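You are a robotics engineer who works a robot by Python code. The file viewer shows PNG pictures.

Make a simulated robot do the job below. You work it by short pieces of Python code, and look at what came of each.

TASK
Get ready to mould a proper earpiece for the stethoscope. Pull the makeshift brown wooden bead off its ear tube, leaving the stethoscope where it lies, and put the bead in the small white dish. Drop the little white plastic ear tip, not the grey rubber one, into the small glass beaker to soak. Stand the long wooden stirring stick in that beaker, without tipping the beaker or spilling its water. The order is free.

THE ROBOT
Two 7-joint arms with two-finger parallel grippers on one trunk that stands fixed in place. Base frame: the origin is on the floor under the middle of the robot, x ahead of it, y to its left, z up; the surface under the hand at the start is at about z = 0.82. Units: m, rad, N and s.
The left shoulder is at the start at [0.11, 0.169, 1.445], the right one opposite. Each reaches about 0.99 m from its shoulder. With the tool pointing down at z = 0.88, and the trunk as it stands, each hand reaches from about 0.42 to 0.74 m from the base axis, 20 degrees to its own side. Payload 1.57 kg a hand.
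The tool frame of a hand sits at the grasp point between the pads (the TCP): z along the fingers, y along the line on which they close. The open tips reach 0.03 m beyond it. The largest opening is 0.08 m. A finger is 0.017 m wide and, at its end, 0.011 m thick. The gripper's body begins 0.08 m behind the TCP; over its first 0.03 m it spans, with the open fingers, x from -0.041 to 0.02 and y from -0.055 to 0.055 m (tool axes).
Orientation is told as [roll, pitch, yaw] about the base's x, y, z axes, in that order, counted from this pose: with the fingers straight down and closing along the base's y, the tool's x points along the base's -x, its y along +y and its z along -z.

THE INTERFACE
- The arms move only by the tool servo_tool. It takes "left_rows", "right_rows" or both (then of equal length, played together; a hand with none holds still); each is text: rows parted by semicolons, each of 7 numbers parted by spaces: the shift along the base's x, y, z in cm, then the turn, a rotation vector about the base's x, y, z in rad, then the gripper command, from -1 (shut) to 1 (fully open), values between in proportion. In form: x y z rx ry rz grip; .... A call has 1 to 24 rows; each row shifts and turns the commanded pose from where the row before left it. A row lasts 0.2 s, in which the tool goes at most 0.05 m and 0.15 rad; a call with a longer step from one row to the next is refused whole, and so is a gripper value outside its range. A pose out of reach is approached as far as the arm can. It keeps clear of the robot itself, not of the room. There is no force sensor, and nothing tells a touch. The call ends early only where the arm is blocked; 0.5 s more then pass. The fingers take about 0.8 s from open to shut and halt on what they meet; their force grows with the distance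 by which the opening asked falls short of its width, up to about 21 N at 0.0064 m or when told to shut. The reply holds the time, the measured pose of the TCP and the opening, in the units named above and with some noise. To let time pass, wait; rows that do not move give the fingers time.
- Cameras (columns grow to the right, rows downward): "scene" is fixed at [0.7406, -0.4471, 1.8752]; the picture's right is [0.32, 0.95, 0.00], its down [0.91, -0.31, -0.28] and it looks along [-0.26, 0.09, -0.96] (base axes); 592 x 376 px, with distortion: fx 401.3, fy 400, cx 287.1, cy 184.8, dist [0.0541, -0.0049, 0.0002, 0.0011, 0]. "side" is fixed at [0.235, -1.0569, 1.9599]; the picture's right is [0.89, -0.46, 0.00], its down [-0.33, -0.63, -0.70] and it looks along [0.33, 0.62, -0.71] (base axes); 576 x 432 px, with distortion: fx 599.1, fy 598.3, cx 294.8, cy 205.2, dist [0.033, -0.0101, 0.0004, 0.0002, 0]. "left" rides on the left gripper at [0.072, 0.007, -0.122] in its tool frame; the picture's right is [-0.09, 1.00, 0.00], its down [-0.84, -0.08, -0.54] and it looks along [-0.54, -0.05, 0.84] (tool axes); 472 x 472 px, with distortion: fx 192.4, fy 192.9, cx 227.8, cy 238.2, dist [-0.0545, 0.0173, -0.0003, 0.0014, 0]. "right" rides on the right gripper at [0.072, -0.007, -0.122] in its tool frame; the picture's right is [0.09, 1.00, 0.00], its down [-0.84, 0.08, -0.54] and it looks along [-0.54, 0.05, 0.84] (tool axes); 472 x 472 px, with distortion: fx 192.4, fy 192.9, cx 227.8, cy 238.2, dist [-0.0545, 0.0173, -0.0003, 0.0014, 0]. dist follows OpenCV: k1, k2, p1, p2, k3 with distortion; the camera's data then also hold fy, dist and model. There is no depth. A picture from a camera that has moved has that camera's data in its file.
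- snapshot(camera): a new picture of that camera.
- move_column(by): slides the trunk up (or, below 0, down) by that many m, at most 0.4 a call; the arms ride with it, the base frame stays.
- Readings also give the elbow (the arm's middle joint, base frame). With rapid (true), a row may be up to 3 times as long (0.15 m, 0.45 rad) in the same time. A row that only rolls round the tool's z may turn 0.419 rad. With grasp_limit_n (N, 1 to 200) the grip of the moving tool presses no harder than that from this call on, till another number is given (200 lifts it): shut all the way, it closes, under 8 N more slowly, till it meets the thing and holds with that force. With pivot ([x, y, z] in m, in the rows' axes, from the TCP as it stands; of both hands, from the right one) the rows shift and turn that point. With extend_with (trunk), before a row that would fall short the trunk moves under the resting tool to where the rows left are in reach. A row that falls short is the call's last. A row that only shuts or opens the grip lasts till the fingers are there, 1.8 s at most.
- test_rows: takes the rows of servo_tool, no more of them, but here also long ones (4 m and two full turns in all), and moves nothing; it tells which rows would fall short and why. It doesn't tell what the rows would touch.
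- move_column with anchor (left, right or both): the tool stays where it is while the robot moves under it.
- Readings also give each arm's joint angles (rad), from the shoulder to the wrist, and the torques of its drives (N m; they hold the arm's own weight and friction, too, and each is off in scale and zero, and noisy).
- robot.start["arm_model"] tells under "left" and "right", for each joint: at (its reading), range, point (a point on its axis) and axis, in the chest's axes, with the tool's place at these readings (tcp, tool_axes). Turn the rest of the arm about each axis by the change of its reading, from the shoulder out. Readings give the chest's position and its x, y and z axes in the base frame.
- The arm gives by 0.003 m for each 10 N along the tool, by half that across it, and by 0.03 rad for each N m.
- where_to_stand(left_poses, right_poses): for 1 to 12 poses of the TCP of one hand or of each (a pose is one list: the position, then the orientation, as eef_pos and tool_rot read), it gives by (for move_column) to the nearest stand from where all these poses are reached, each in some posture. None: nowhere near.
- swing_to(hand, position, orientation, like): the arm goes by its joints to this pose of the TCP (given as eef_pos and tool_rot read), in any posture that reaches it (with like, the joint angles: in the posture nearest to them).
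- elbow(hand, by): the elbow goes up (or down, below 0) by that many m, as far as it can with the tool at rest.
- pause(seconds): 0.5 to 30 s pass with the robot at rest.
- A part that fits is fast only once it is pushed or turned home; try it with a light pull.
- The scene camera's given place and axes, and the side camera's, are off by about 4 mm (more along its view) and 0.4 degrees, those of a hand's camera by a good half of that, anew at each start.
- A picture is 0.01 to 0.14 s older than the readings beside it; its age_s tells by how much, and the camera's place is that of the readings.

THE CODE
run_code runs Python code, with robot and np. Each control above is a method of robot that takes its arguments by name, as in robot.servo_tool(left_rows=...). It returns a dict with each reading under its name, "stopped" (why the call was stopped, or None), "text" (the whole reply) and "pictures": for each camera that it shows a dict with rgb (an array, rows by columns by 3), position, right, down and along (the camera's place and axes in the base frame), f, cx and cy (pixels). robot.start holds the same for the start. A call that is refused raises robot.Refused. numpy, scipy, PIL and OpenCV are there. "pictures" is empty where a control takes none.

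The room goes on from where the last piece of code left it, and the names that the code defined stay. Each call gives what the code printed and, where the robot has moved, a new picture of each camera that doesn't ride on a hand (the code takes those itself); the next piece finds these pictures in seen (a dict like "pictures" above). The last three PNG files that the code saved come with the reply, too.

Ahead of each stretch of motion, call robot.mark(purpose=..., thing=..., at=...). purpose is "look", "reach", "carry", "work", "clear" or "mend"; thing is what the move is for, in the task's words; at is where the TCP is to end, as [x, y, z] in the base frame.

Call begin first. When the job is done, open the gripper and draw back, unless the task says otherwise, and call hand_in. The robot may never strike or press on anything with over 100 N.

Request:
begin()

```text
The code runs in /workdir/runs/start0.
time_s: 0.0
left_eef_pos: [0.7121, 0.0464, 1.1567]
left_tool_rot: [0.002, 0.001, 0.003]
left_grip_width: 0.0801
left_joint angles: [-0.101, 0.623, -0.066, 0.012, 0.04, -0.637, 0.239]
left_joint torques: [-0.96, 13.45, 3.3, 4.67, 0.13, 0.0, 0.08]
left_elbow: [0.522, 0.0973, 1.4026]
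right_eef_pos: [0.355, -0.6901, 1.0794]
right_tool_rot: [0.001, 0.001, 0.001]
right_grip_width: 0.0799
right_joint angles: [0.422, 0.597, 0.476, 0.012, -0.178, -0.581, -1.395]
right_joint torques: [0.05, 11.28, -1.8, 2.43, -0.12, 0.01, -0.07]
right_elbow: [0.317, -0.4951, 1.3511]
trunk travel left (down, up): [-0.759, 0.131]
chest position: [0.0048, -0.0023, 1.3593]
chest axes: [[1.0, 0.0002, -0.0031], [-0.0002, 1.0, 0.0015], [0.0031, -0.0015, 1.0]]
at 0 s; pictures: scene, side
```

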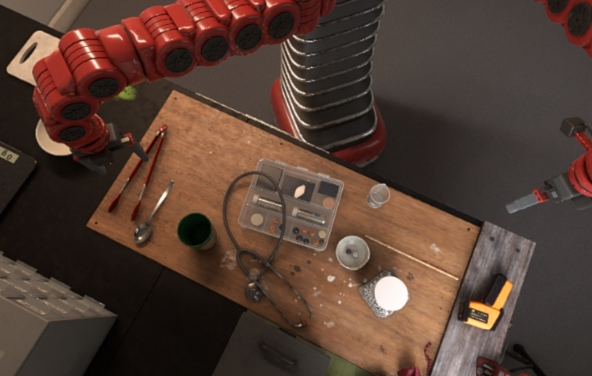

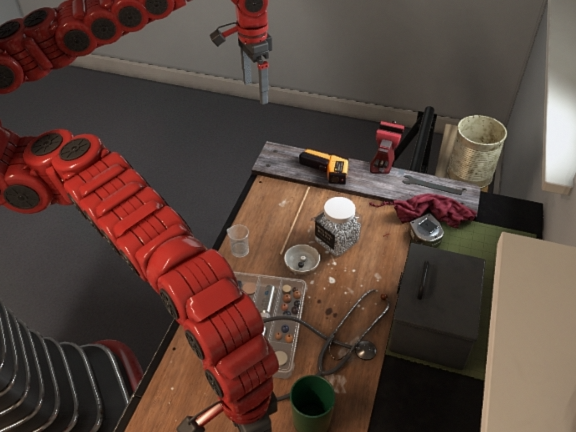

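```python
import cv2, json
from PIL import Image
print(robot.start.keys())
print(json.dumps(robot.start['arm_model'], default=str))
P={}
for c in ['scene','side','left','right']:
    r=robot.snapshot(camera=c)
    P[c]=r['pictures'][c]
    print(c,{k:v for k,v in P[c].items() if k!='rgb'})
def save(name,img,s=1,box=None):
    if box is not None:
        x0,y0,x1,y1=box
        img=img[y0:y1,x0:x1]
    img=cv2.resize(img,None,fx=s,fy=s,interpolation=cv2.INTER_CUBIC)
    Image.fromarray(np.clip(img,0,255).astype(np.uint8)).save(name)
save('a.png',P['scene']['rgb'],4,(200,140,480,376))
save('b.png',P['side']['rgb'],4,(200,170,440,400))
save('c.png',np.hstack([P['left']['rgb'],P['right']['rgb']]),1.7)
```

```text
dict_keys(['stopped', 'text', 'time_s', 'left_eef_pos', 'left_tool_rot', 'left_grip_width', 'left_joint angles', 'left_joint torques', 'left_elbow', 'right_eef_pos', 'right_tool_rot', 'right_grip_width', 'right_joint angles', 'right_joint torques', 'right_elbow', 'trunk travel left (down, up)', 'chest position', 'chest axes', 'pictures', 'arm_model'])
{"left": {"at": [-0.10053, 0.62256, -0.06545, 0.01222, 0.03997, -0.63757, 0.23998], "range": [[-2.46091, 2.46091], [-0.41888, 0.64577], [-0.62832, 0.62832], [-0.29671, 0.64577], [-2.86234, 2.86234], [-0.68068, 0.68068], [-3.00197, 3.00197]], "point": [[0.1056, 0.1715, 0.0856], [0.1937, 0.1625, -0.0643], [0.3027, 0.1477, -0.0303], [0.5154, 0.0962, 0.0412], [0.5681, 0.0833, 0.0607], [0.705, 0.05, 0.0166], [0.7052, 0.0499, -0.0434]], "axis": [[-0.0031, 0.0015, 1.0], [-0.3009, -2.9849, 0.0035], [-0.5877, 0.0615, 1.9107], [-0.894, -3.8959, -0.1496], [-0.9139, 0.2227, -0.3393], [-0.7105, -2.9146, 0.0004], [-0.0041, 0.0011, 1.0]], "slides": [false, false, false, false, false, false, false], "tcp": [0.7059, 0.0497, -0.1984],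 "tool_axes": [[-1.0, -0.0008, -0.0041], [-0.0008, 1.0, -0.0011], [0.0041, -0.0011, -1.0]]}, "right": {"at": [0.42237, 0.59638, 0.47647, 0.01187, -0.17802, -0.58085, -1.39487], "range": [[-2.46091, 2.46091], [-0.41888, 0.64577], [-0.62832, 0.62832], [-0.29671, 0.64577], [-2.86234, 2.86234], [-0.68068, 0.68068], [-3.00197, 3.00197]], "point": [[0.1056, -0.1672, 0.0861], [0.1843, -0.2026, -0.0675], [0.2703, -0.2702, -0.0436], [0.3112, -0.4944, -0.0102], [0.3211, -0.5502, -0.0002], [0.3456, -0.6864, -0.0616], [0.3459, -0.6865, -0.1216]], "axis": [[0.0031, -0.0015, -1.0], [-1.2299, -2.7363, 0.0003], [0.401, -0.1804, -1.9511], [-3.8511, -0.8098, -0.7166], [0.1716, -0.9698, 0.1735], [-2.9536, -0.5253, -0.0145], [0.0053, -0.0019, -1.0]], "slides": [false, false, false, false, false, false, false], "tcp": [0.3467, -0.6868, -0.2766], "tool_axes": [[-1.0, -0.0001, -0.0053], [-0.0001, 1.0, -0.0019], [0.0053, -0.0019, -1.0]]}}
scene {'position': array([ 0.7406, -0.4471,  1.8752]), 'right': array([0.3217, 0.9468, 0.    ]), 'down': array([ 0.9093, -0.309 , -0.2787]), 'along': array([-0.2639,  0.0897, -0.9604]), 'f': 401.3, 'cx': 287.1, 'cy': 184.8, 'fy': 400.0, 'dist': array([ 0.0541, -0.0049,  0.0002,  0.0011,  0.    ]), 'model': 'radial', 'age_s': 0.098}
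side {'position': array([ 0.235 , -1.0569,  1.9599]), 'right': array([ 0.8859, -0.4639,  0.    ]), 'down': array([-0.3306, -0.6313, -0.7015]), 'along': array([ 0.3254,  0.6215, -0.7127]), 'f': 599.1, 'cx': 294.8, 'cy': 205.2, 'fy': 598.3, 'dist': array([ 0.033 , -0.0101,  0.0004,  0.0002,  0.    ]), 'model': 'radial', 'age_s': 0.115}
left {'position': array([0.641 , 0.0535, 1.2792]), 'right': array([0.0904, 0.9959, 0.0032]), 'down': array([ 0.8371, -0.0777,  0.5415]), 'along': array([ 0.5395, -0.0463, -0.8407]), 'f': 192.4, 'cx': 227.8, 'cy': 238.2, 'fy': 192.9, 'dist': array([-0.0545,  0.0173, -0.0003,  0.0014,  0.    ]), 'model': 'radial', 'age_s': 0.033}
right {'position': array([ 0.2825, -0.6964,  1.1998]), 'right': array([-0.092 ,  0.9957,  0.0014]), 'down': array([0.8371, 0.0765, 0.5417]), 'along': array([ 0.5393,  0.051 , -0.8406]), 'f': 192.4, 'cx': 227.8, 'cy': 238.2, 'fy': 192.9, 'dist': array([-0.0545,  0.0173, -0.0003,  0.0014,  0.    ]), 'model': 'radial', 'age_s': 0.015}
at 0 s; pictures: a.png, b.png, c.png
```

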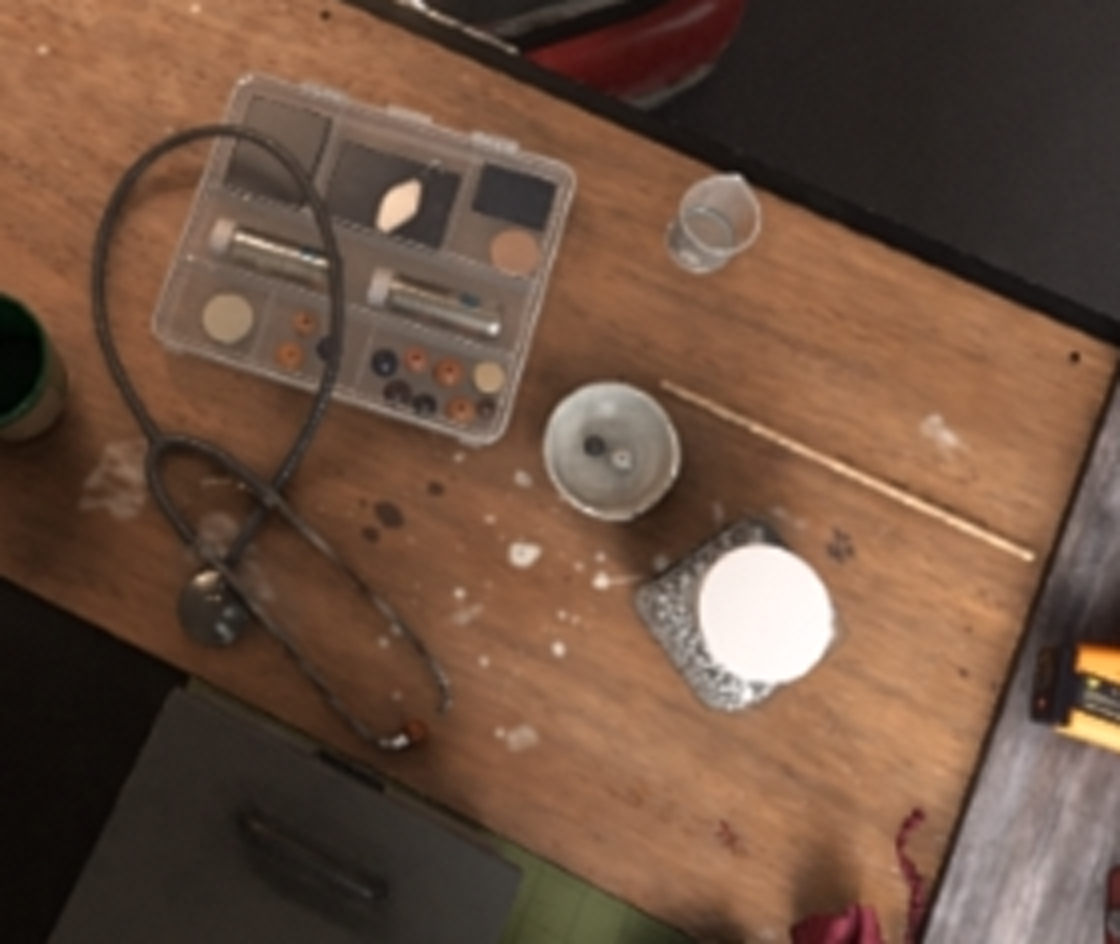

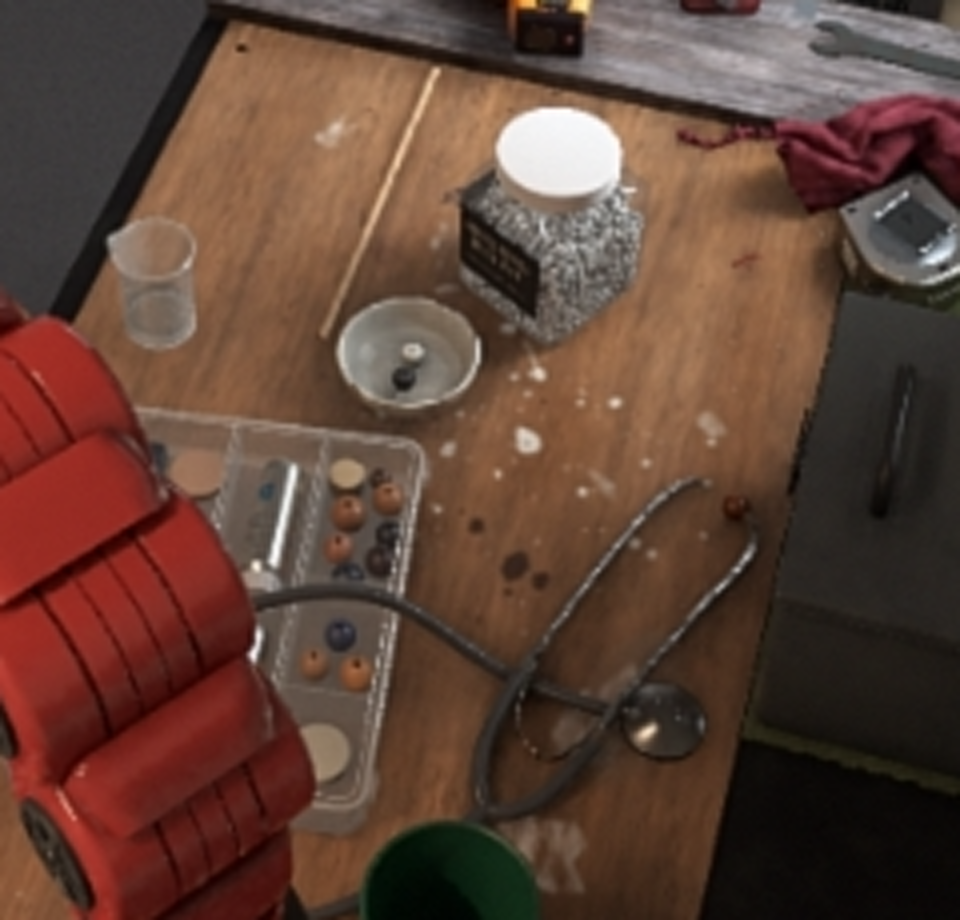

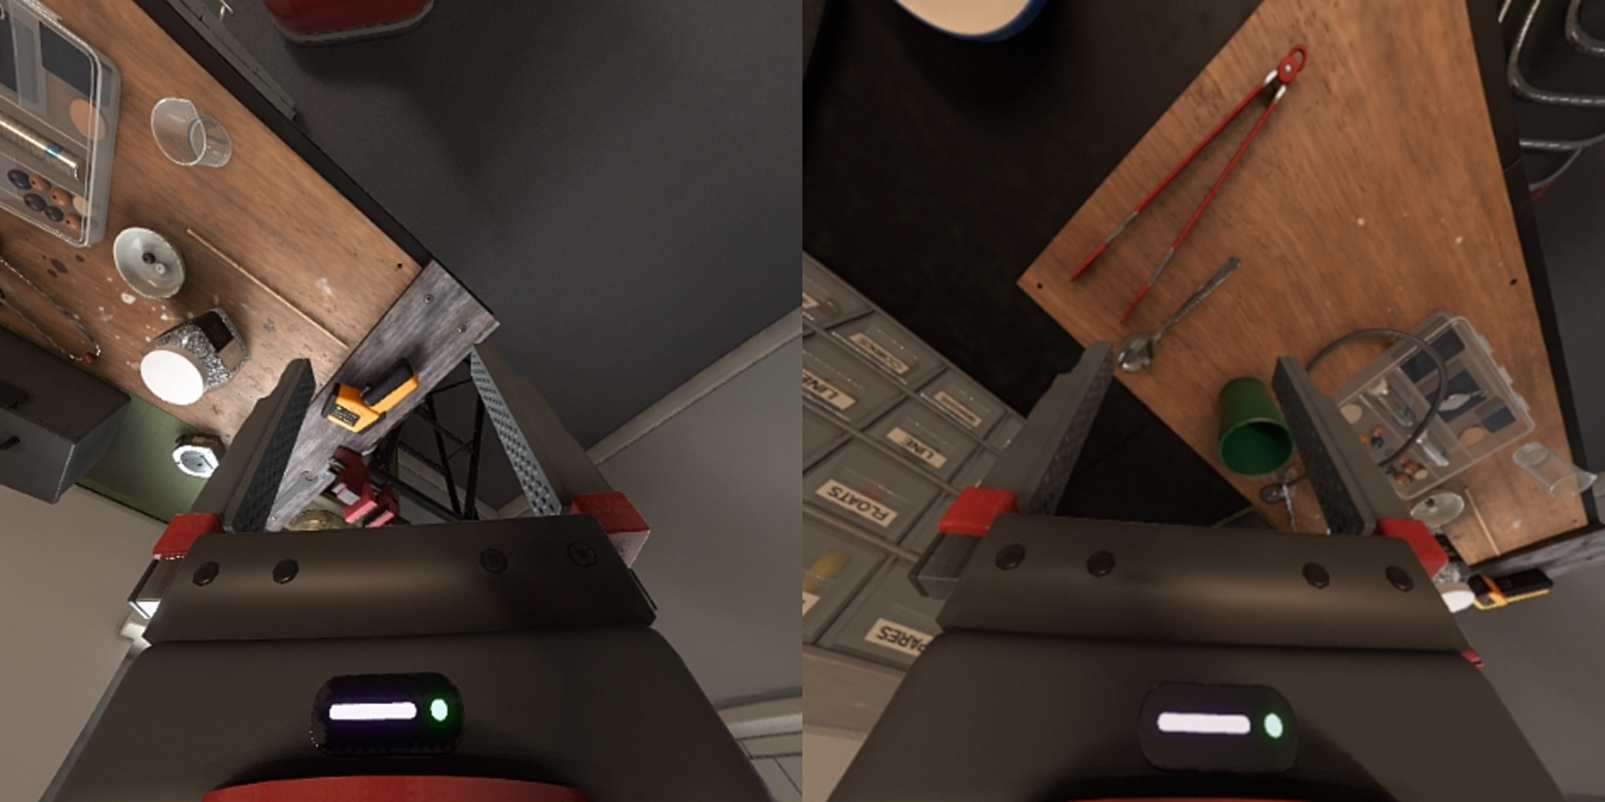

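```python
from scipy.spatial.transform import Rotation as Rot
def snap(c,n=6):
    L=[robot.snapshot(camera=c)['pictures'][c] for i in range(n)]
    p=dict(L[-1]); p['rgb']=np.mean([l['rgb'].astype(float) for l in L],0)
    for k in ['position','right','down','along']:
        p[k]=np.mean([l[k] for l in L],0)
    return p
def Kof(p): return np.array([[p['f'],0,p['cx']],[0,p.get('fy',p['f']),p['cy']],[0,0,1.]])
def ray(p,uv):
    xy=cv2.undistortPointsIter(np.array([[uv]],float),Kof(p),np.array(p['dist'],float),None,None,(3,50,1e-10))[0,0]
    d=xy[0]*p['right']+xy[1]*p['down']+p['along']
    return np.array(p['position']),d/np.linalg.norm(d)
def onz(p,uv,z):
    o,d=ray(p,uv); return o+d*(z-o[2])/d[2]
def proj(p,X):
    X=np.atleast_2d(np.array(X,float))
    R=np.array([p['right'],p['down'],p['along']])
    Y=(X-p['position'])@R.T
    uv,_=cv2.projectPoints(Y,np.zeros(3),np.zeros(3),Kof(p),np.array(p['dist'],float))
    return uv[:,0,:].squeeze()
def tri(obs):
    A=np.zeros((3,3));b=np.zeros(3);rs=[]
    for p,uv in obs:
        o,d=ray(p,uv);M=np.eye(3)-np.outer(d,d);A+=M;b+=M@o;rs.append((o,M))
    X=np.linalg.solve(A,b)
    return X.round(4),[round(float(np.linalg.norm(M@(X-o))),4) for o,M in rs]
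def crop(p,box,s,grid=10,gain=1.0,gam=1.0):
    x0,y0,x1,y1=box
    img=p['rgb'][y0:y1,x0:x1].astype(np.float32)
    img=cv2.resize(img,None,fx=s,fy=s,interpolation=cv2.INTER_CUBIC)
    img=(np.clip(img*gain/255,0,1)**gam*255).astype(np.uint8).copy()
    if grid:
        for x in range((x0+grid-1)//grid*grid,x1,grid):
            X=int((x-x0+.5)*s); cv2.line(img,(X,0),(X,8),(0,255,255),1); cv2.putText(img,str(x),(X-12,20),0,0.38,(0,255,255),1)
        for y in range((y0+grid-1)//grid*grid,y1,grid):
            Y=int((y-y0+.5)*s); cv2.line(img,(0,Y),(8,Y),(0,255,255),1); cv2.putText(img,str(y),(10,Y+4),0,0.38,(0,255,255),1)
        for x in range((x0+grid-1)//grid*grid,x1,grid):
            for y in range((y0+grid-1)//grid*grid,y1,grid):
                cv2.circle(img,(int((x-x0+.5)*s),int((y-y0+.5)*s)),1,(0,255,255),-1)
    return img
def out(name,*imgs):
    h=max(i.shape[0] for i in imgs)
    Image.fromarray(np.hstack([np.pad(i,((0,h-i.shape[0]),(0,4),(0,0))) for i in imgs])).save(name)
P0={c:snap(c,10) for c in ['scene','side','left','right']}
out('a.png',crop(P0['scene'],(230,240,325,340),8,gam=.75),crop(P0['side'],(310,280,405,380),8,gam=.75))
out('b.png',crop(P0['scene'],(325,175,400,280),8),crop(P0['side'],(220,215,330,285),8))
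out('c.png',crop(P0['left'],(0,40,150,230),6,gam=.75))
```

```text
at 0 s; pictures: a.png, b.png, c.png
```

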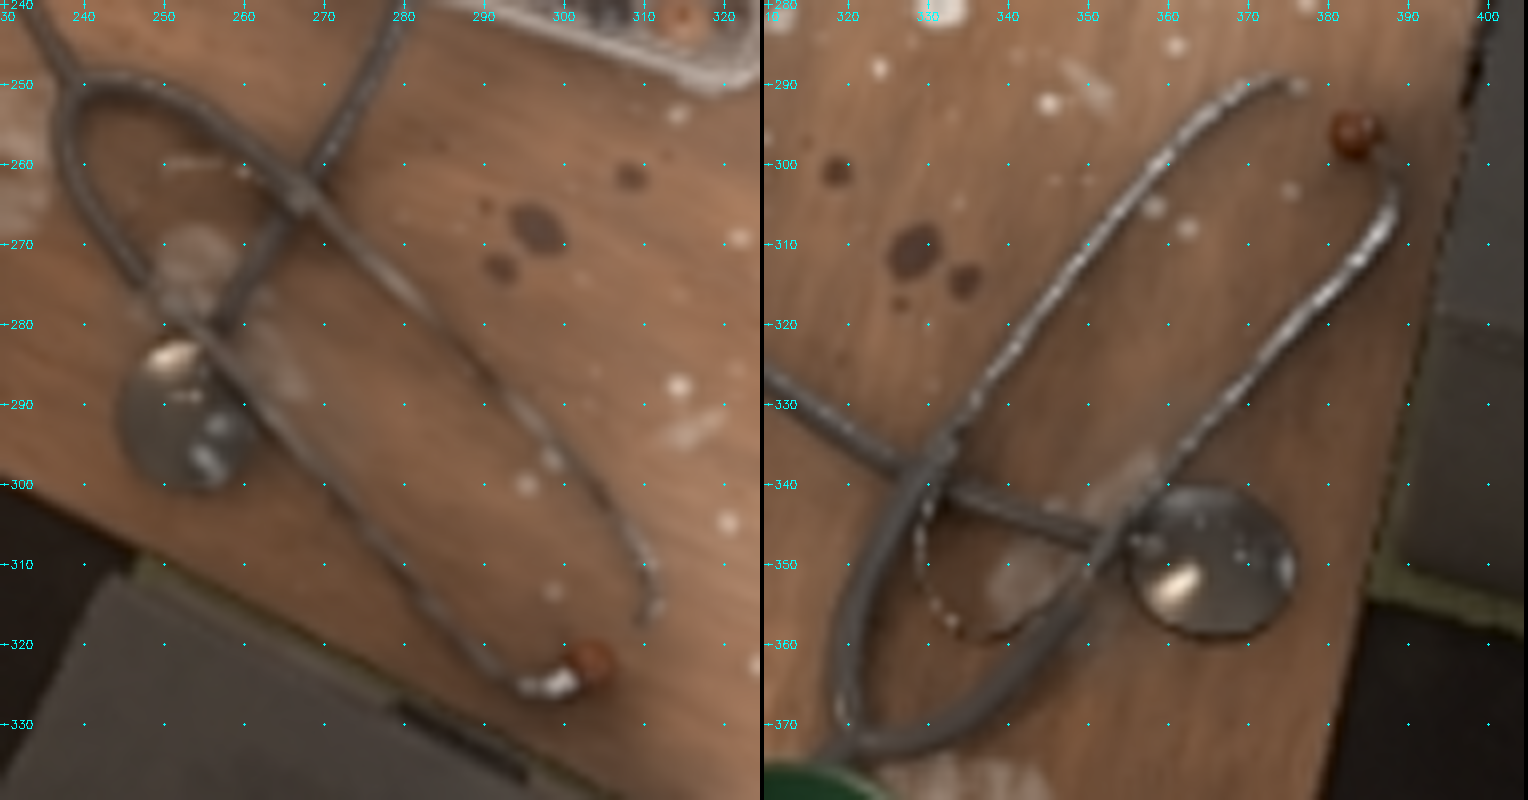

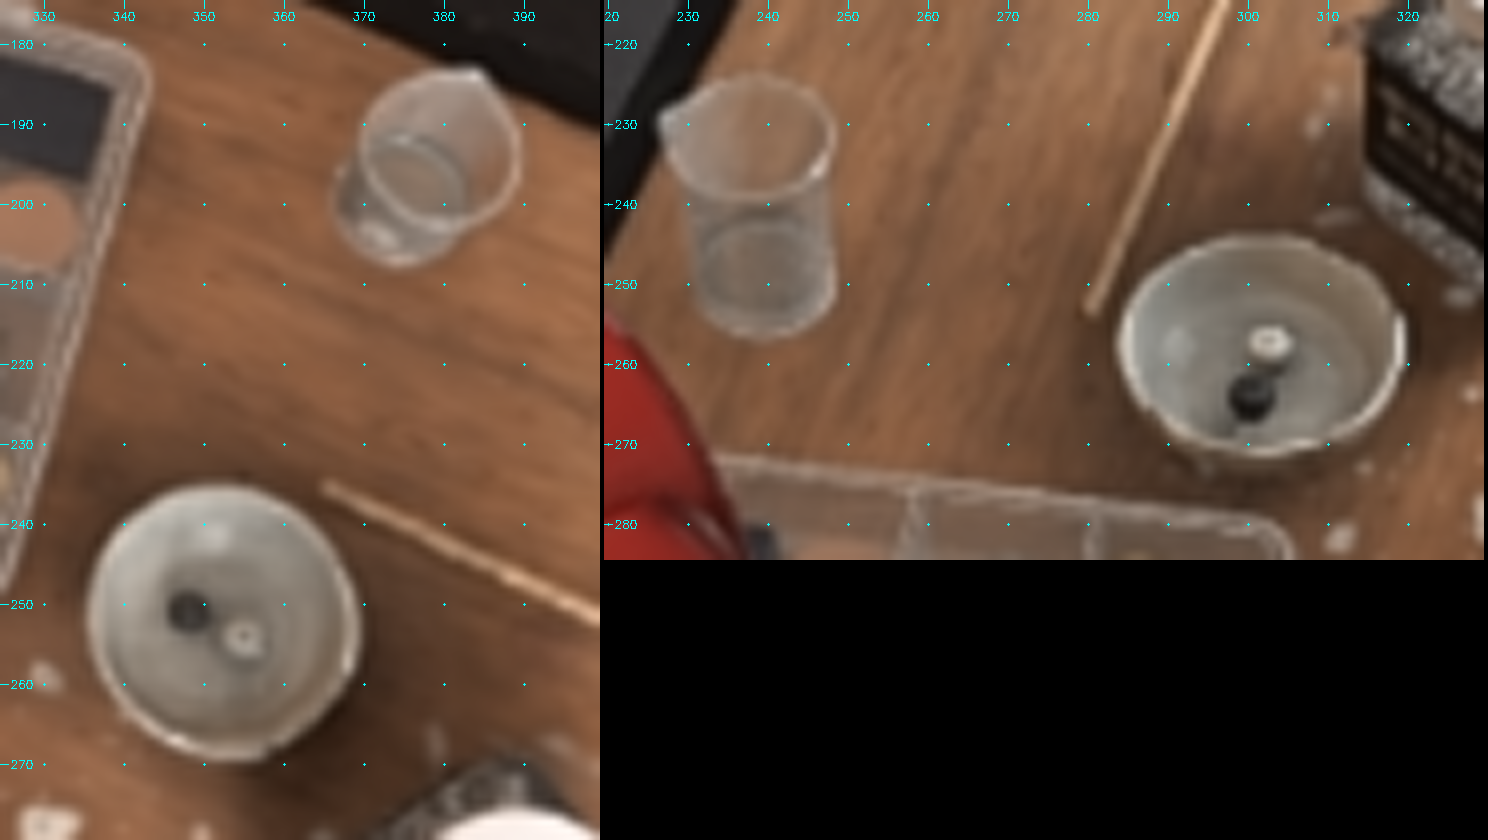

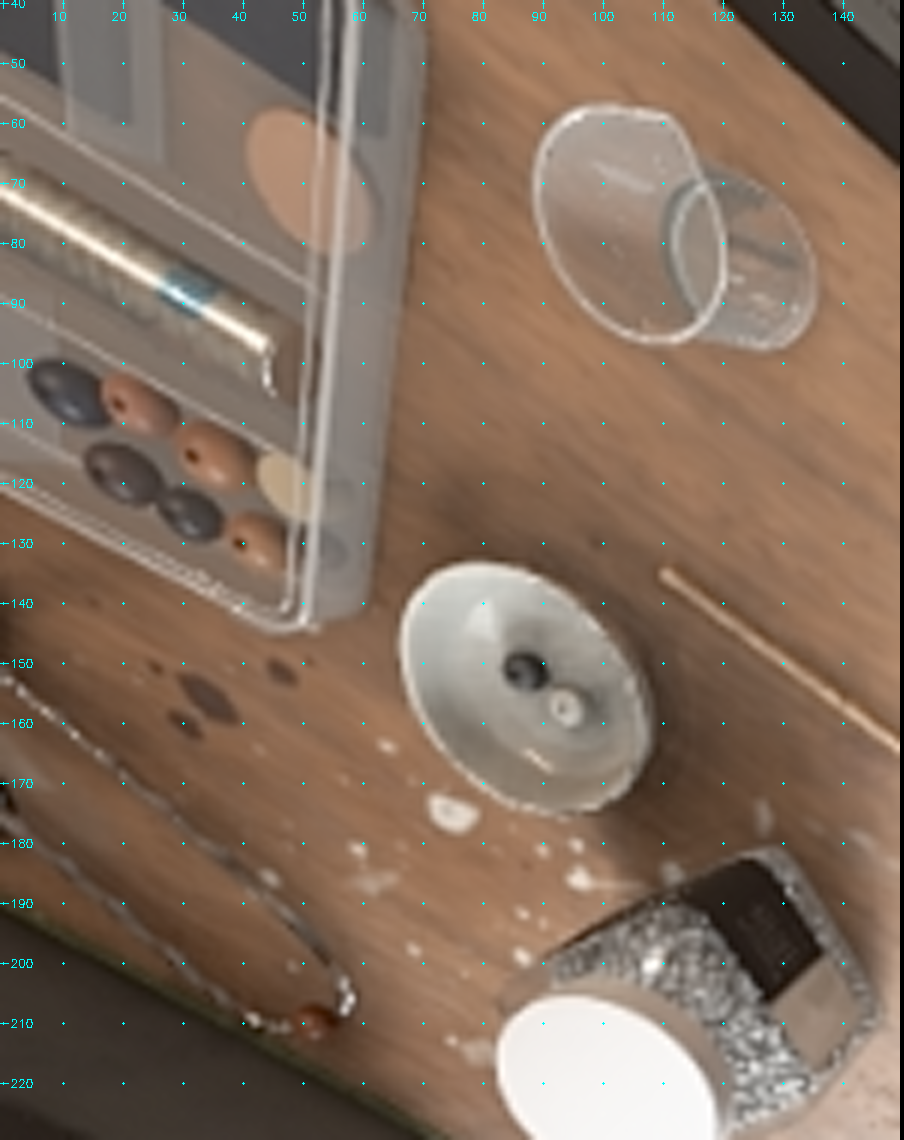

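```python
S,D,L,Rr=P0['scene'],P0['side'],P0['left'],P0['right']
pts={'bead':[(303.2,322.3),(383.3,296.4),(52.2,209.7)],
'white':[(355,254.2),(302.7,257.3),(93.8,157.3)],
'grey':[(348,251),(300.4,264.2),(87,151.3)],
'stick0':[(365,235.3),(280.4,253.5),(110,134.7)],
'stain':[(296.5,268),(328.3,311),(34,155.7)],
'stain2':[(308.3,261.6),(318.6,301),(46.5,151.3)],
'white stain':[(330.7,278.3),(331.5,280.3),(75,175)],
'dishrim':[(352.5,252.3),(301.8,257.6),(87.3,154)],
'beakerrim':[(379.5,193.5),(238.5,231.7),(104.5,76.5)],
'beakerbot':[(374.5,200),(239.3,249.5),(124,84)],
'othertip':[(310.2,317.5),(377,290.3),None],
'Y':[(238.5,250.5),(321,373),None],
'chest':[(253.3,291.5),(365.5,349.7),None],
'cross':[(267,263.5),(331.5,335.5),None],
}
for k,v in pts.items():
    o=[(p,u) for p,u in zip([S,D,L],v) if u is not None]
    print(k,tri(o),tri(o[:2]), tri([o[0],o[-1]]) if len(o)>2 else '')
out('a.png',crop(S,(400,240,480,300),8),crop(D,(280,170,340,230),8),crop(L,(170,170,230,230),8))
out('b.png',crop(S,(180,290,420,376),5,gam=.6))
out('c.png',crop(D,(360,220,520,400),5,gam=.6),crop(L,(0,170,110,320),6,gam=.6))
```

```text
bead (array([ 0.7987, -0.425 ,  0.8263]), [0.0011, 0.0022, 0.0013]) (array([ 0.7985, -0.4244,  0.8242]), [0.0015, 0.0015]) (array([ 0.7997, -0.4254,  0.8267]), [0.0001, 0.0001])
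white (array([ 0.6853, -0.2449,  0.8375]), [0.0015, 0.0032, 0.0018]) (array([ 0.6848, -0.2436,  0.8347]), [0.0022, 0.0022]) (array([ 0.6868, -0.2456,  0.8377]), [0.0002, 0.0002])
grey (array([ 0.672 , -0.2579,  0.8327]), [0.0013, 0.0031, 0.0019]) (array([ 0.6713, -0.2569,  0.8306]), [0.0021, 0.0021]) (array([ 0.6734, -0.2586,  0.8328]), [0.0004, 0.0004])
stick0 (array([ 0.6472, -0.1989,  0.8234]), [0.0015, 0.0027, 0.0013]) (array([ 0.6467, -0.1982,  0.822 ]), [0.0021, 0.0021]) (array([ 0.6484, -0.1997,  0.8227]), [0.0001, 0.0001])
stain (array([ 0.6693, -0.397 ,  0.8182]), [0.0012, 0.0025, 0.0014]) (array([ 0.6688, -0.3964,  0.8165]), [0.0017, 0.0017]) (array([ 0.6704, -0.3976,  0.8184]), [0.0001, 0.0001])
stain2 (array([ 0.6635, -0.3625,  0.8177]), [0.0014, 0.0026, 0.0014]) (array([ 0.6631, -0.3619,  0.8159]), [0.0019, 0.0019]) (array([ 0.6647, -0.3633,  0.8177]), [0.0001, 0.0001])
white stain (array([ 0.7211, -0.3233,  0.8169]), [0.0016, 0.0031, 0.0018]) (array([ 0.7212, -0.3213,  0.8119]), [0.0018, 0.0018]) (array([ 0.7225, -0.3233,  0.8186]), [0.0002, 0.0002])
dishrim (array([ 0.6784, -0.2508,  0.8458]), [0.0022, 0.0021, 0.0006]) (array([ 0.6789, -0.2496,  0.8434]), [0.002, 0.002]) (array([ 0.6793, -0.2515,  0.8453]), [0.0012, 0.0012])
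beakerrim (array([ 0.565 , -0.139 ,  0.8866]), [0.0016, 0.0021, 0.0006]) (array([ 0.5647, -0.1384,  0.8858]), [0.0018, 0.0018]) (array([ 0.5657, -0.1397,  0.8857]), [0.0004, 0.0004])
beakerbot (array([ 0.5652, -0.138 ,  0.8198]), [0.002, 0.0044, 0.0025]) (array([ 0.5642, -0.1358,  0.8166]), [0.003, 0.003]) (array([ 0.5673, -0.139 ,  0.8201]), [0.0002, 0.0002])
othertip (array([ 0.7936, -0.4046,  0.8269]), [0.0013, 0.0013]) (array([ 0.7936, -0.4046,  0.8269]), [0.0013, 0.0013]) 
Y (array([ 0.5775, -0.525 ,  0.8187]), [0.0021, 0.0021]) (array([ 0.5775, -0.525 ,  0.8187]), [0.0021, 0.0021]) 
chest (array([ 0.6894, -0.52  ,  0.8174]), [0.001, 0.001]) (array([ 0.6894, -0.52  ,  0.8174]), [0.001, 0.001]) 
cross (array([ 0.6358, -0.4651,  0.8355]), [0.0012, 0.0012]) (array([ 0.6358, -0.4651,  0.8355]), [0.0012, 0.0012])
at 0 s; pictures: a.png, b.png, c.png
```

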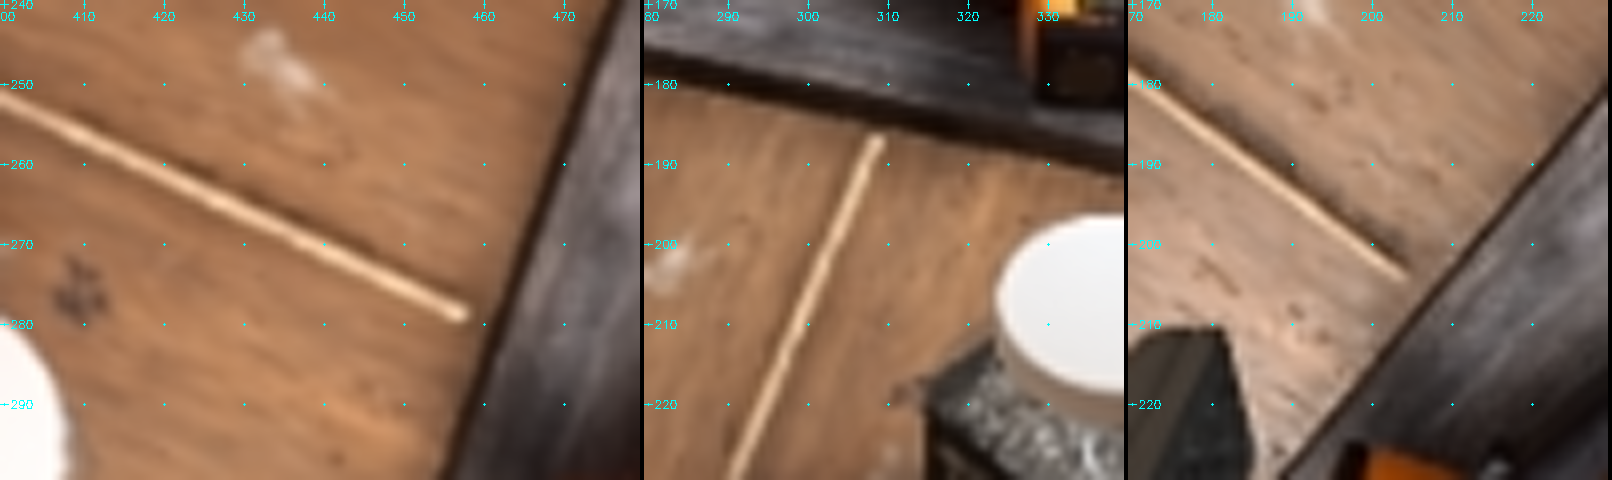

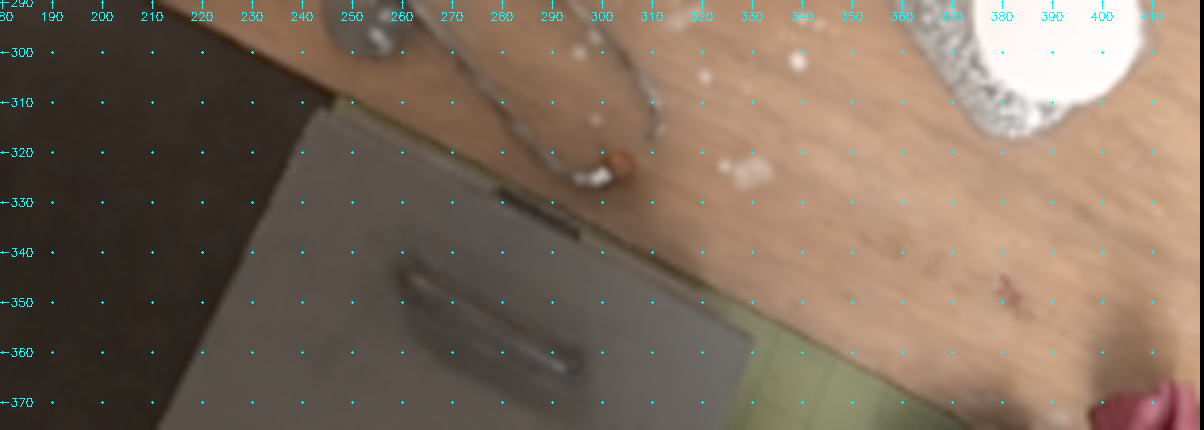

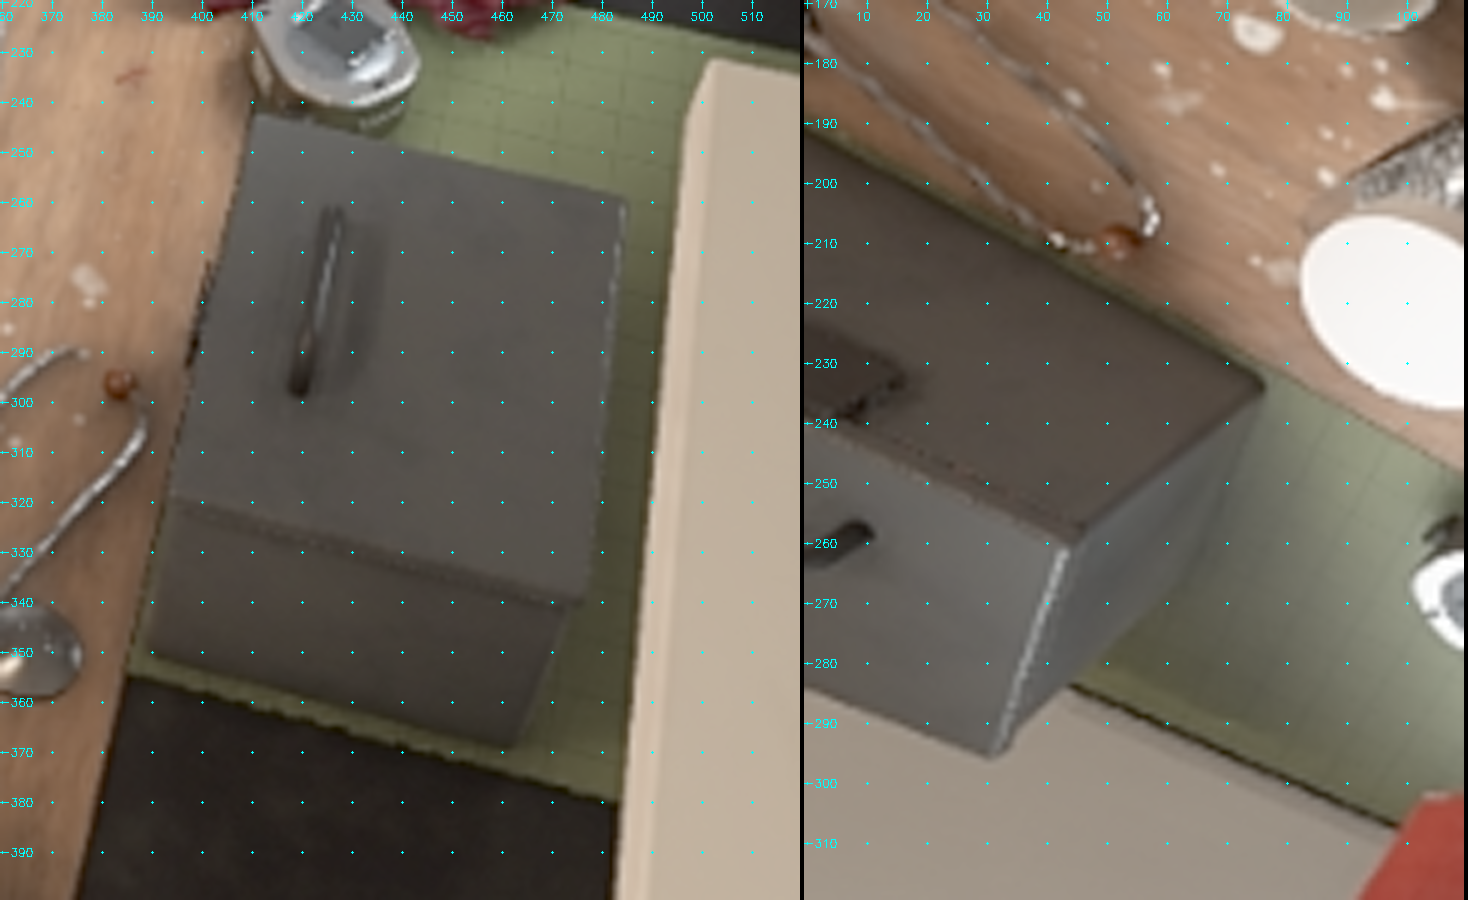

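```python
def ortho(p,xr,yr,z,res=0.0005,grid=0.05,gam=.75):
    # image: up = +x, left = +y
    xs=np.arange(xr[1],xr[0],-res); ys=np.arange(yr[1],yr[0],-res)
    X,Y=np.meshgrid(xs,ys,indexing='ij')
    Pw=np.stack([X,Y,np.full_like(X,z)],-1).reshape(-1,3)
    R=np.array([p['right'],p['down'],p['along']]);C=(Pw-p['position'])@R.T
    x=C[:,0]/C[:,2];y=C[:,1]/C[:,2];r2=x*x+y*y;k1,k2,p1,p2,k3=p['dist']
    f=1+k1*r2+k2*r2*r2
    xd=x*f+2*p1*x*y+p2*(r2+2*x*x);yd=y*f+p1*(r2+2*y*y)+2*p2*x*y
    u=(p['f']*xd+p['cx']).reshape(X.shape).astype(np.float32);v=(p['fy']*yd+p['cy']).reshape(X.shape).astype(np.float32)
    u[(C[:,2]<=0).reshape(X.shape)]=-100
    img=cv2.remap(p['rgb'].astype(np.float32),u,v,cv2.INTER_CUBIC)
    img=(np.clip(img/255,0,1)**gam*255).astype(np.uint8).copy()
    if grid:
        gx=np.arange(np.ceil(xr[0]/grid),xr[1]/grid)*grid; gy=np.arange(np.ceil(yr[0]/grid),yr[1]/grid)*grid
        for a in gx:
            r=int(round((xr[1]-a)/res)); cv2.putText(img,'%.2f'%a,(2,r+4),0,.4,(0,255,255),1)
            for b in gy:
                c=int(round((yr[1]-b)/res)); cv2.drawMarker(img,(c,r),(0,255,255),cv2.MARKER_CROSS,5,1)
        for b in gy:
            c=int(round((yr[1]-b)/res)); cv2.putText(img,'%.2f'%b,(c-18,12),0,.4,(0,255,255),1)
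    return img
out('a.png',ortho(S,(.35,1.0),(-.75,.15),.822,.0007))
print('stick1',tri([(S,(457.6,279)),(D,(309,186.3)),(L,(204.4,204.2))]))
print('box top corner L',tri([(S,(330,357)),(D,(410,242)),(L,(43,260))]))
print('box top corner R',tri([(S,(243,312)),(D,(393,318))]))
print('box bottom R',onz(D,(389,350),.815), 'box bottom L',onz(L,(76,233),.815))
print('jar lid',tri([(S,(391,293)),(D,(339.5,207.5)),(L,(101,221.5))]))
print('handle',tri([(S,(295,363)),(D,(427,262))]),tri([(S,(261,343)),(D,(419,297))]))
```

```text
stick1 (array([ 0.824 , -0.0211,  0.8246]), [0.0013, 0.0024, 0.0015])
box top corner L (array([ 0.8744, -0.3959,  0.9464]), [0.0021, 0.0023, 0.0003])
box top corner R (array([ 0.7283, -0.5446,  0.9433]), [0.0026, 0.0026])
box bottom R [ 0.73414178 -0.54224612  0.815     ] box bottom L [ 0.88044317 -0.40941279  0.815     ]
jar lid (array([ 0.796 , -0.2202,  0.9357]), [0.0014, 0.0022, 0.0009])
handle (array([ 0.8603, -0.4704,  0.9649]), [0.0007, 0.0007]) (array([ 0.8023, -0.527 ,  0.9457]), [0.001, 0.001])
at 0 s; pictures: a.png
```

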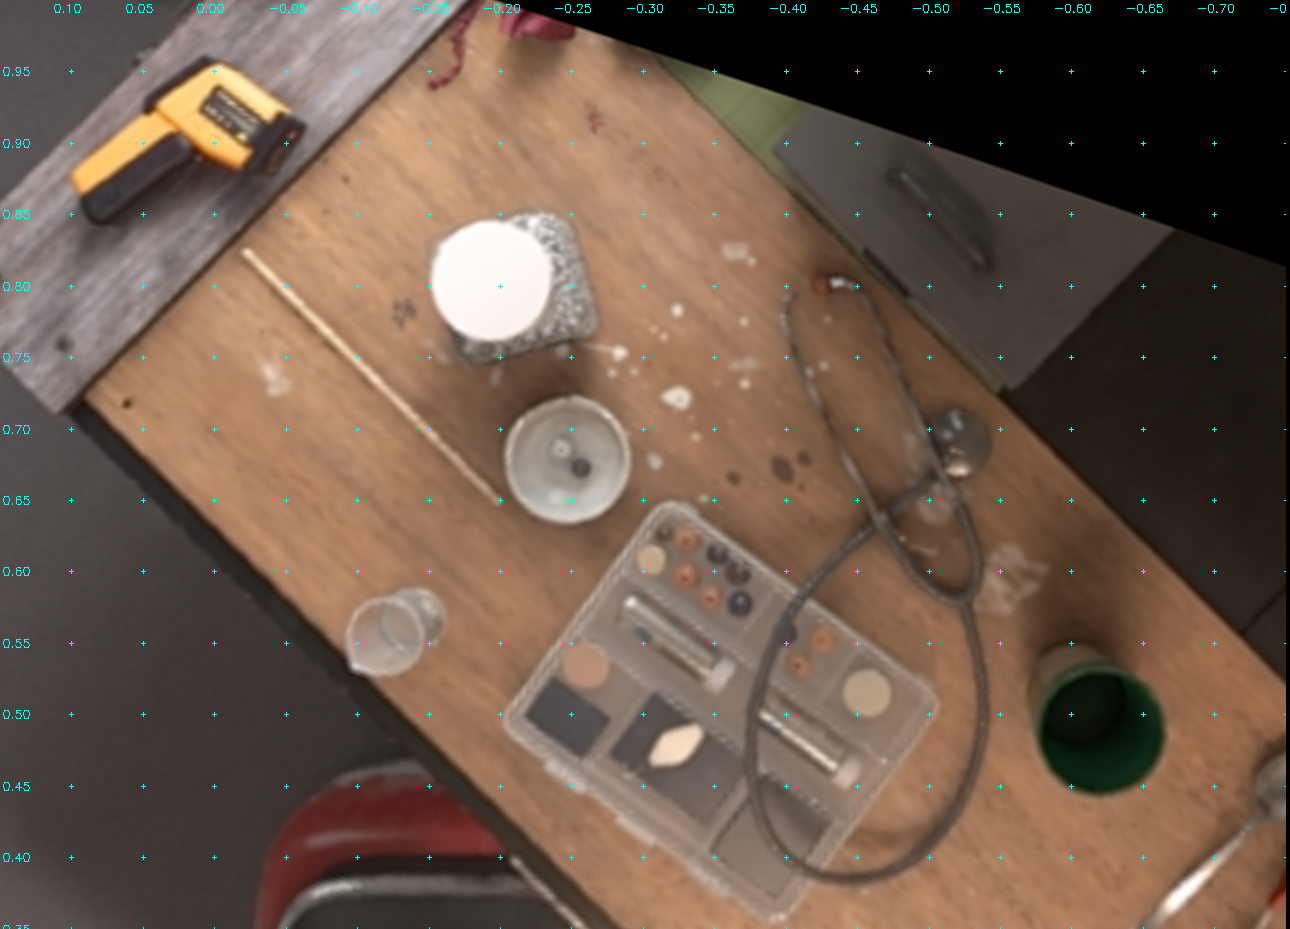

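```python
R0=np.diag([-1.,1,-1])
def rpy2R(r): return Rot.from_euler('xyz',r).as_matrix()@R0
def R2rpy(R): return Rot.from_matrix(R@R0.T).as_euler('xyz')
def Raz(az,tilt,spin=0):
    # fingers point along azimuth az (deg), tilt from vertical (deg); spin about tool z
    return Rot.from_euler('z',az,degrees=True).as_matrix()@Rot.from_euler('y',-tilt,degrees=True).as_matrix()@R0@Rot.from_euler('z',spin,degrees=True).as_matrix()
def pose(p,R): return [float(x) for x in list(p)+list(R2rpy(R))]
print(Raz(0,30)[:,2])
r=robot.where_to_stand(left_poses=[pose([.8,-.425,.85],Raz(-40,60))]); print(r)
for tgt in ([.80,-.425,.83],[.72,-.43,.83],[.72,-.49,.83]):
  for tilt in (0,20,30,40,50,60,70,80):
    R=Raz(-41,tilt); p=np.array(tgt)-R[:,2]*.022
    a=robot.where_to_stand(left_poses=[pose(p,R)]); 
    R=Raz(-20,tilt); p=np.array(tgt)-R[:,2]*.022
    b=robot.where_to_stand(right_poses=[pose(p,R)])
    print(tgt,tilt,'L',a.get('by'),'R',b.get('by'))
```

```text
[ 0.5        0.        -0.8660254]
{'stopped': None, 'text': 'by: None', 'by': None, 'pictures': {}}
[0.8, -0.425, 0.83] 0 L None R None
[0.8, -0.425, 0.83] 20 L None R None
[0.8, -0.425, 0.83] 30 L None R -0.4
[0.8, -0.425, 0.83] 40 L None R -0.3
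[0.8, -0.425, 0.83] 50 L None R -0.2
[0.8, -0.425, 0.83] 60 L None R -0.2
[0.8, -0.425, 0.83] 70 L None R -0.2
[0.8, -0.425, 0.83] 80 L None R -0.3
[0.72, -0.43, 0.83] 0 L None R None
[0.72, -0.43, 0.83] 20 L None R -0.2
[0.72, -0.43, 0.83] 30 L None R -0.2
[0.72, -0.43, 0.83] 40 L None R -0.1
[0.72, -0.43, 0.83] 50 L None R -0.1
[0.72, -0.43, 0.83] 60 L None R -0.1
[0.72, -0.43, 0.83] 70 L -0.5 R -0.1
[0.72, -0.43, 0.83] 80 L -0.5 R -0.2
[0.72, -0.49, 0.83] 0 L None R None
[0.72, -0.49, 0.83] 20 L None R -0.3
[0.72, -0.49, 0.83] 30 L None R -0.2
[0.72, -0.49, 0.83] 40 L None R -0.2
[0.72, -0.49, 0.83] 50 L None R -0.2
[0.72, -0.49, 0.83] 60 L None R -0.2
[0.72, -0.49, 0.83] 70 L None R -0.2
[0.72, -0.49, 0.83] 80 L None R -0.2
at 0 s; pictures: scene, side
```

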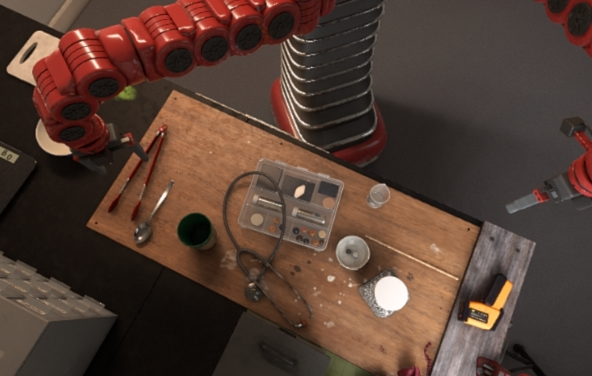

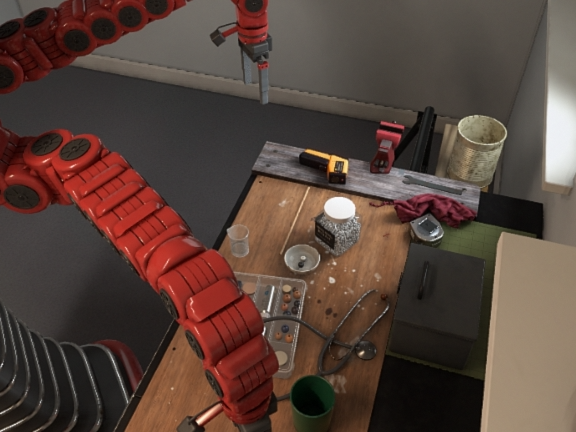

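```python
from scipy.optimize import least_squares
AM=robot.start['arm_model']
CH0=np.array(robot.start['chest position']); CA=np.array(robot.start['chest axes'])
def fk(h,q,dz=0):
    m=AM[h]; R=np.eye(3); t=np.zeros(3); pts=[]
    for i in range(7):
        p=np.array(m['point'][i]); a=np.array(m['axis'][i])
        pts.append(R@p+t)
        Ri=Rot.from_rotvec(a*(q[i]-m['at'][i])).as_matrix()
        t=t+R@(p-Ri@p); R=R@Ri
    tcp=R@np.array(m['tcp'])+t; Rt=R@np.array(m['tool_axes']).T
    c=CH0+[0,0,dz]
    return CA.T@tcp+c, CA.T@Rt, np.array([CA.T@p+c for p in pts])
def ik(h,p,R,dz,q0=None,w=0.003):
    m=AM[h]; rg=np.array(m['range']); sc=np.linalg.norm(m['axis'],axis=1)
    q0=np.clip(np.array(m['at'] if q0 is None else q0,float),rg[:,0]+1e-3,rg[:,1]-1e-3)
    def f(q):
        a,B,_=fk(h,q,dz)
        return np.r_[a-p,0.2*Rot.from_matrix(B@R.T).as_rotvec(),w*(q-q0)*sc]
    s=least_squares(f,q0,bounds=(rg[:,0],rg[:,1]))
    e=f(s.x)
    return s.x,np.linalg.norm(e[:3]),np.linalg.norm(e[3:6])/.2
np.set_printoptions(precision=4,suppress=True,linewidth=160)
for h in ('left','right'):
    print(fk(h,robot.start[h+'_joint angles']))
for dz in (-.2,-.25,-.3,-.35,-.4,-.45):
  row=[]
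  for tilt in (10,15,20,25,30,35,40,45):
    R=Raz(-20,tilt); p=np.array([.80,-.425,.826])-R[:,2]*.024
    q,e,er=ik('right',p,R,dz,w=.0003); row.append('%d:%.3f'%(tilt,e+.2*er))
  print(dz,row)
print('left')
for dz in (-.2,-.25,-.3,-.35,-.4,-.45,-.5):
  row=[]
  for tilt in (30,40,50,55,60,65,70):
    R=Raz(-50,tilt); p=np.array([.636,-.465,.835])-R[:,2]*.024
    q,e,er=ik('left',p,R,dz,w=.0003); row.append('%d:%.3f'%(tilt,e+.2*er))
  print(dz,row)
```

```text
(array([0.7102, 0.0471, 1.1593]), array([[-1.    ,  0.0015,  0.0031],
       [ 0.0015,  1.    ,  0.0003],
       [-0.0031,  0.0004, -1.    ]]), array([[0.1106, 0.1691, 1.4448],
       [0.1983, 0.1603, 1.2946],
       [0.3073, 0.1454, 1.3284],
       [0.5201, 0.0935, 1.3995],
       [0.5728, 0.0805, 1.4188],
       [0.7096, 0.0471, 1.3743],
       [0.7097, 0.0471, 1.3143]]))
(array([ 0.3517, -0.6887,  1.0814]), array([[-1.    , -0.0016,  0.0039],
       [-0.0016,  1.    , -0.0014],
       [-0.0039, -0.0014, -1.    ]]), array([[ 0.1107, -0.1696,  1.4448],
       [ 0.1889, -0.2047,  1.2909],
       [ 0.275 , -0.2723,  1.3147],
       [ 0.3163, -0.4965,  1.3479],
       [ 0.3263, -0.5522,  1.3579],
       [ 0.3509, -0.6884,  1.2964],
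       [ 0.3511, -0.6885,  1.2364]]))
-0.2 ['10:0.065', '15:0.046', '20:0.027', '25:0.008', '30:0.000', '35:0.000', '40:0.000', '45:0.000']
-0.25 ['10:0.064', '15:0.044', '20:0.025', '25:0.006', '30:0.000', '35:0.000', '40:0.000', '45:0.000']
-0.3 ['10:0.067', '15:0.047', '20:0.028', '25:0.008', '30:0.000', '35:0.000', '40:0.000', '45:0.000']
-0.35 ['10:0.074', '15:0.054', '20:0.035', '25:0.015', '30:0.000', '35:0.000', '40:0.000', '45:0.000']
-0.4 ['10:0.086', '15:0.066', '20:0.046', '25:0.026', '30:0.006', '35:0.000', '40:0.000', '45:0.000']
-0.45 ['10:0.100', '15:0.080', '20:0.060', '25:0.040', '30:0.020', '35:0.001', '40:0.000', '45:0.000']
left
-0.2 ['30:0.083', '40:0.051', '50:0.024', '55:0.014', '60:0.006', '65:0.001', '70:0.000']
-0.25 ['30:0.079', '40:0.045', '50:0.015', '55:0.003', '60:0.000', '65:0.000', '70:0.000']
-0.3 ['30:0.079', '40:0.044', '50:0.012', '55:0.000', '60:0.000', '65:0.000', '70:0.000']
-0.35 ['30:0.083', '40:0.047', '50:0.013', '55:0.000', '60:0.000', '65:0.000', '70:0.000']
-0.4 ['30:0.092', '40:0.055', '50:0.020', '55:0.004', '60:0.000', '65:0.000', '70:0.000']
-0.45 ['30:0.104', '40:0.067', '50:0.031', '55:0.014', '60:0.000', '65:0.000', '70:0.000']
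-0.5 ['30:0.120', '40:0.082', '50:0.046', '55:0.028', '60:0.011', '65:0.000', '70:0.000']
at 0 s; pictures: none, as the robot has not moved
```

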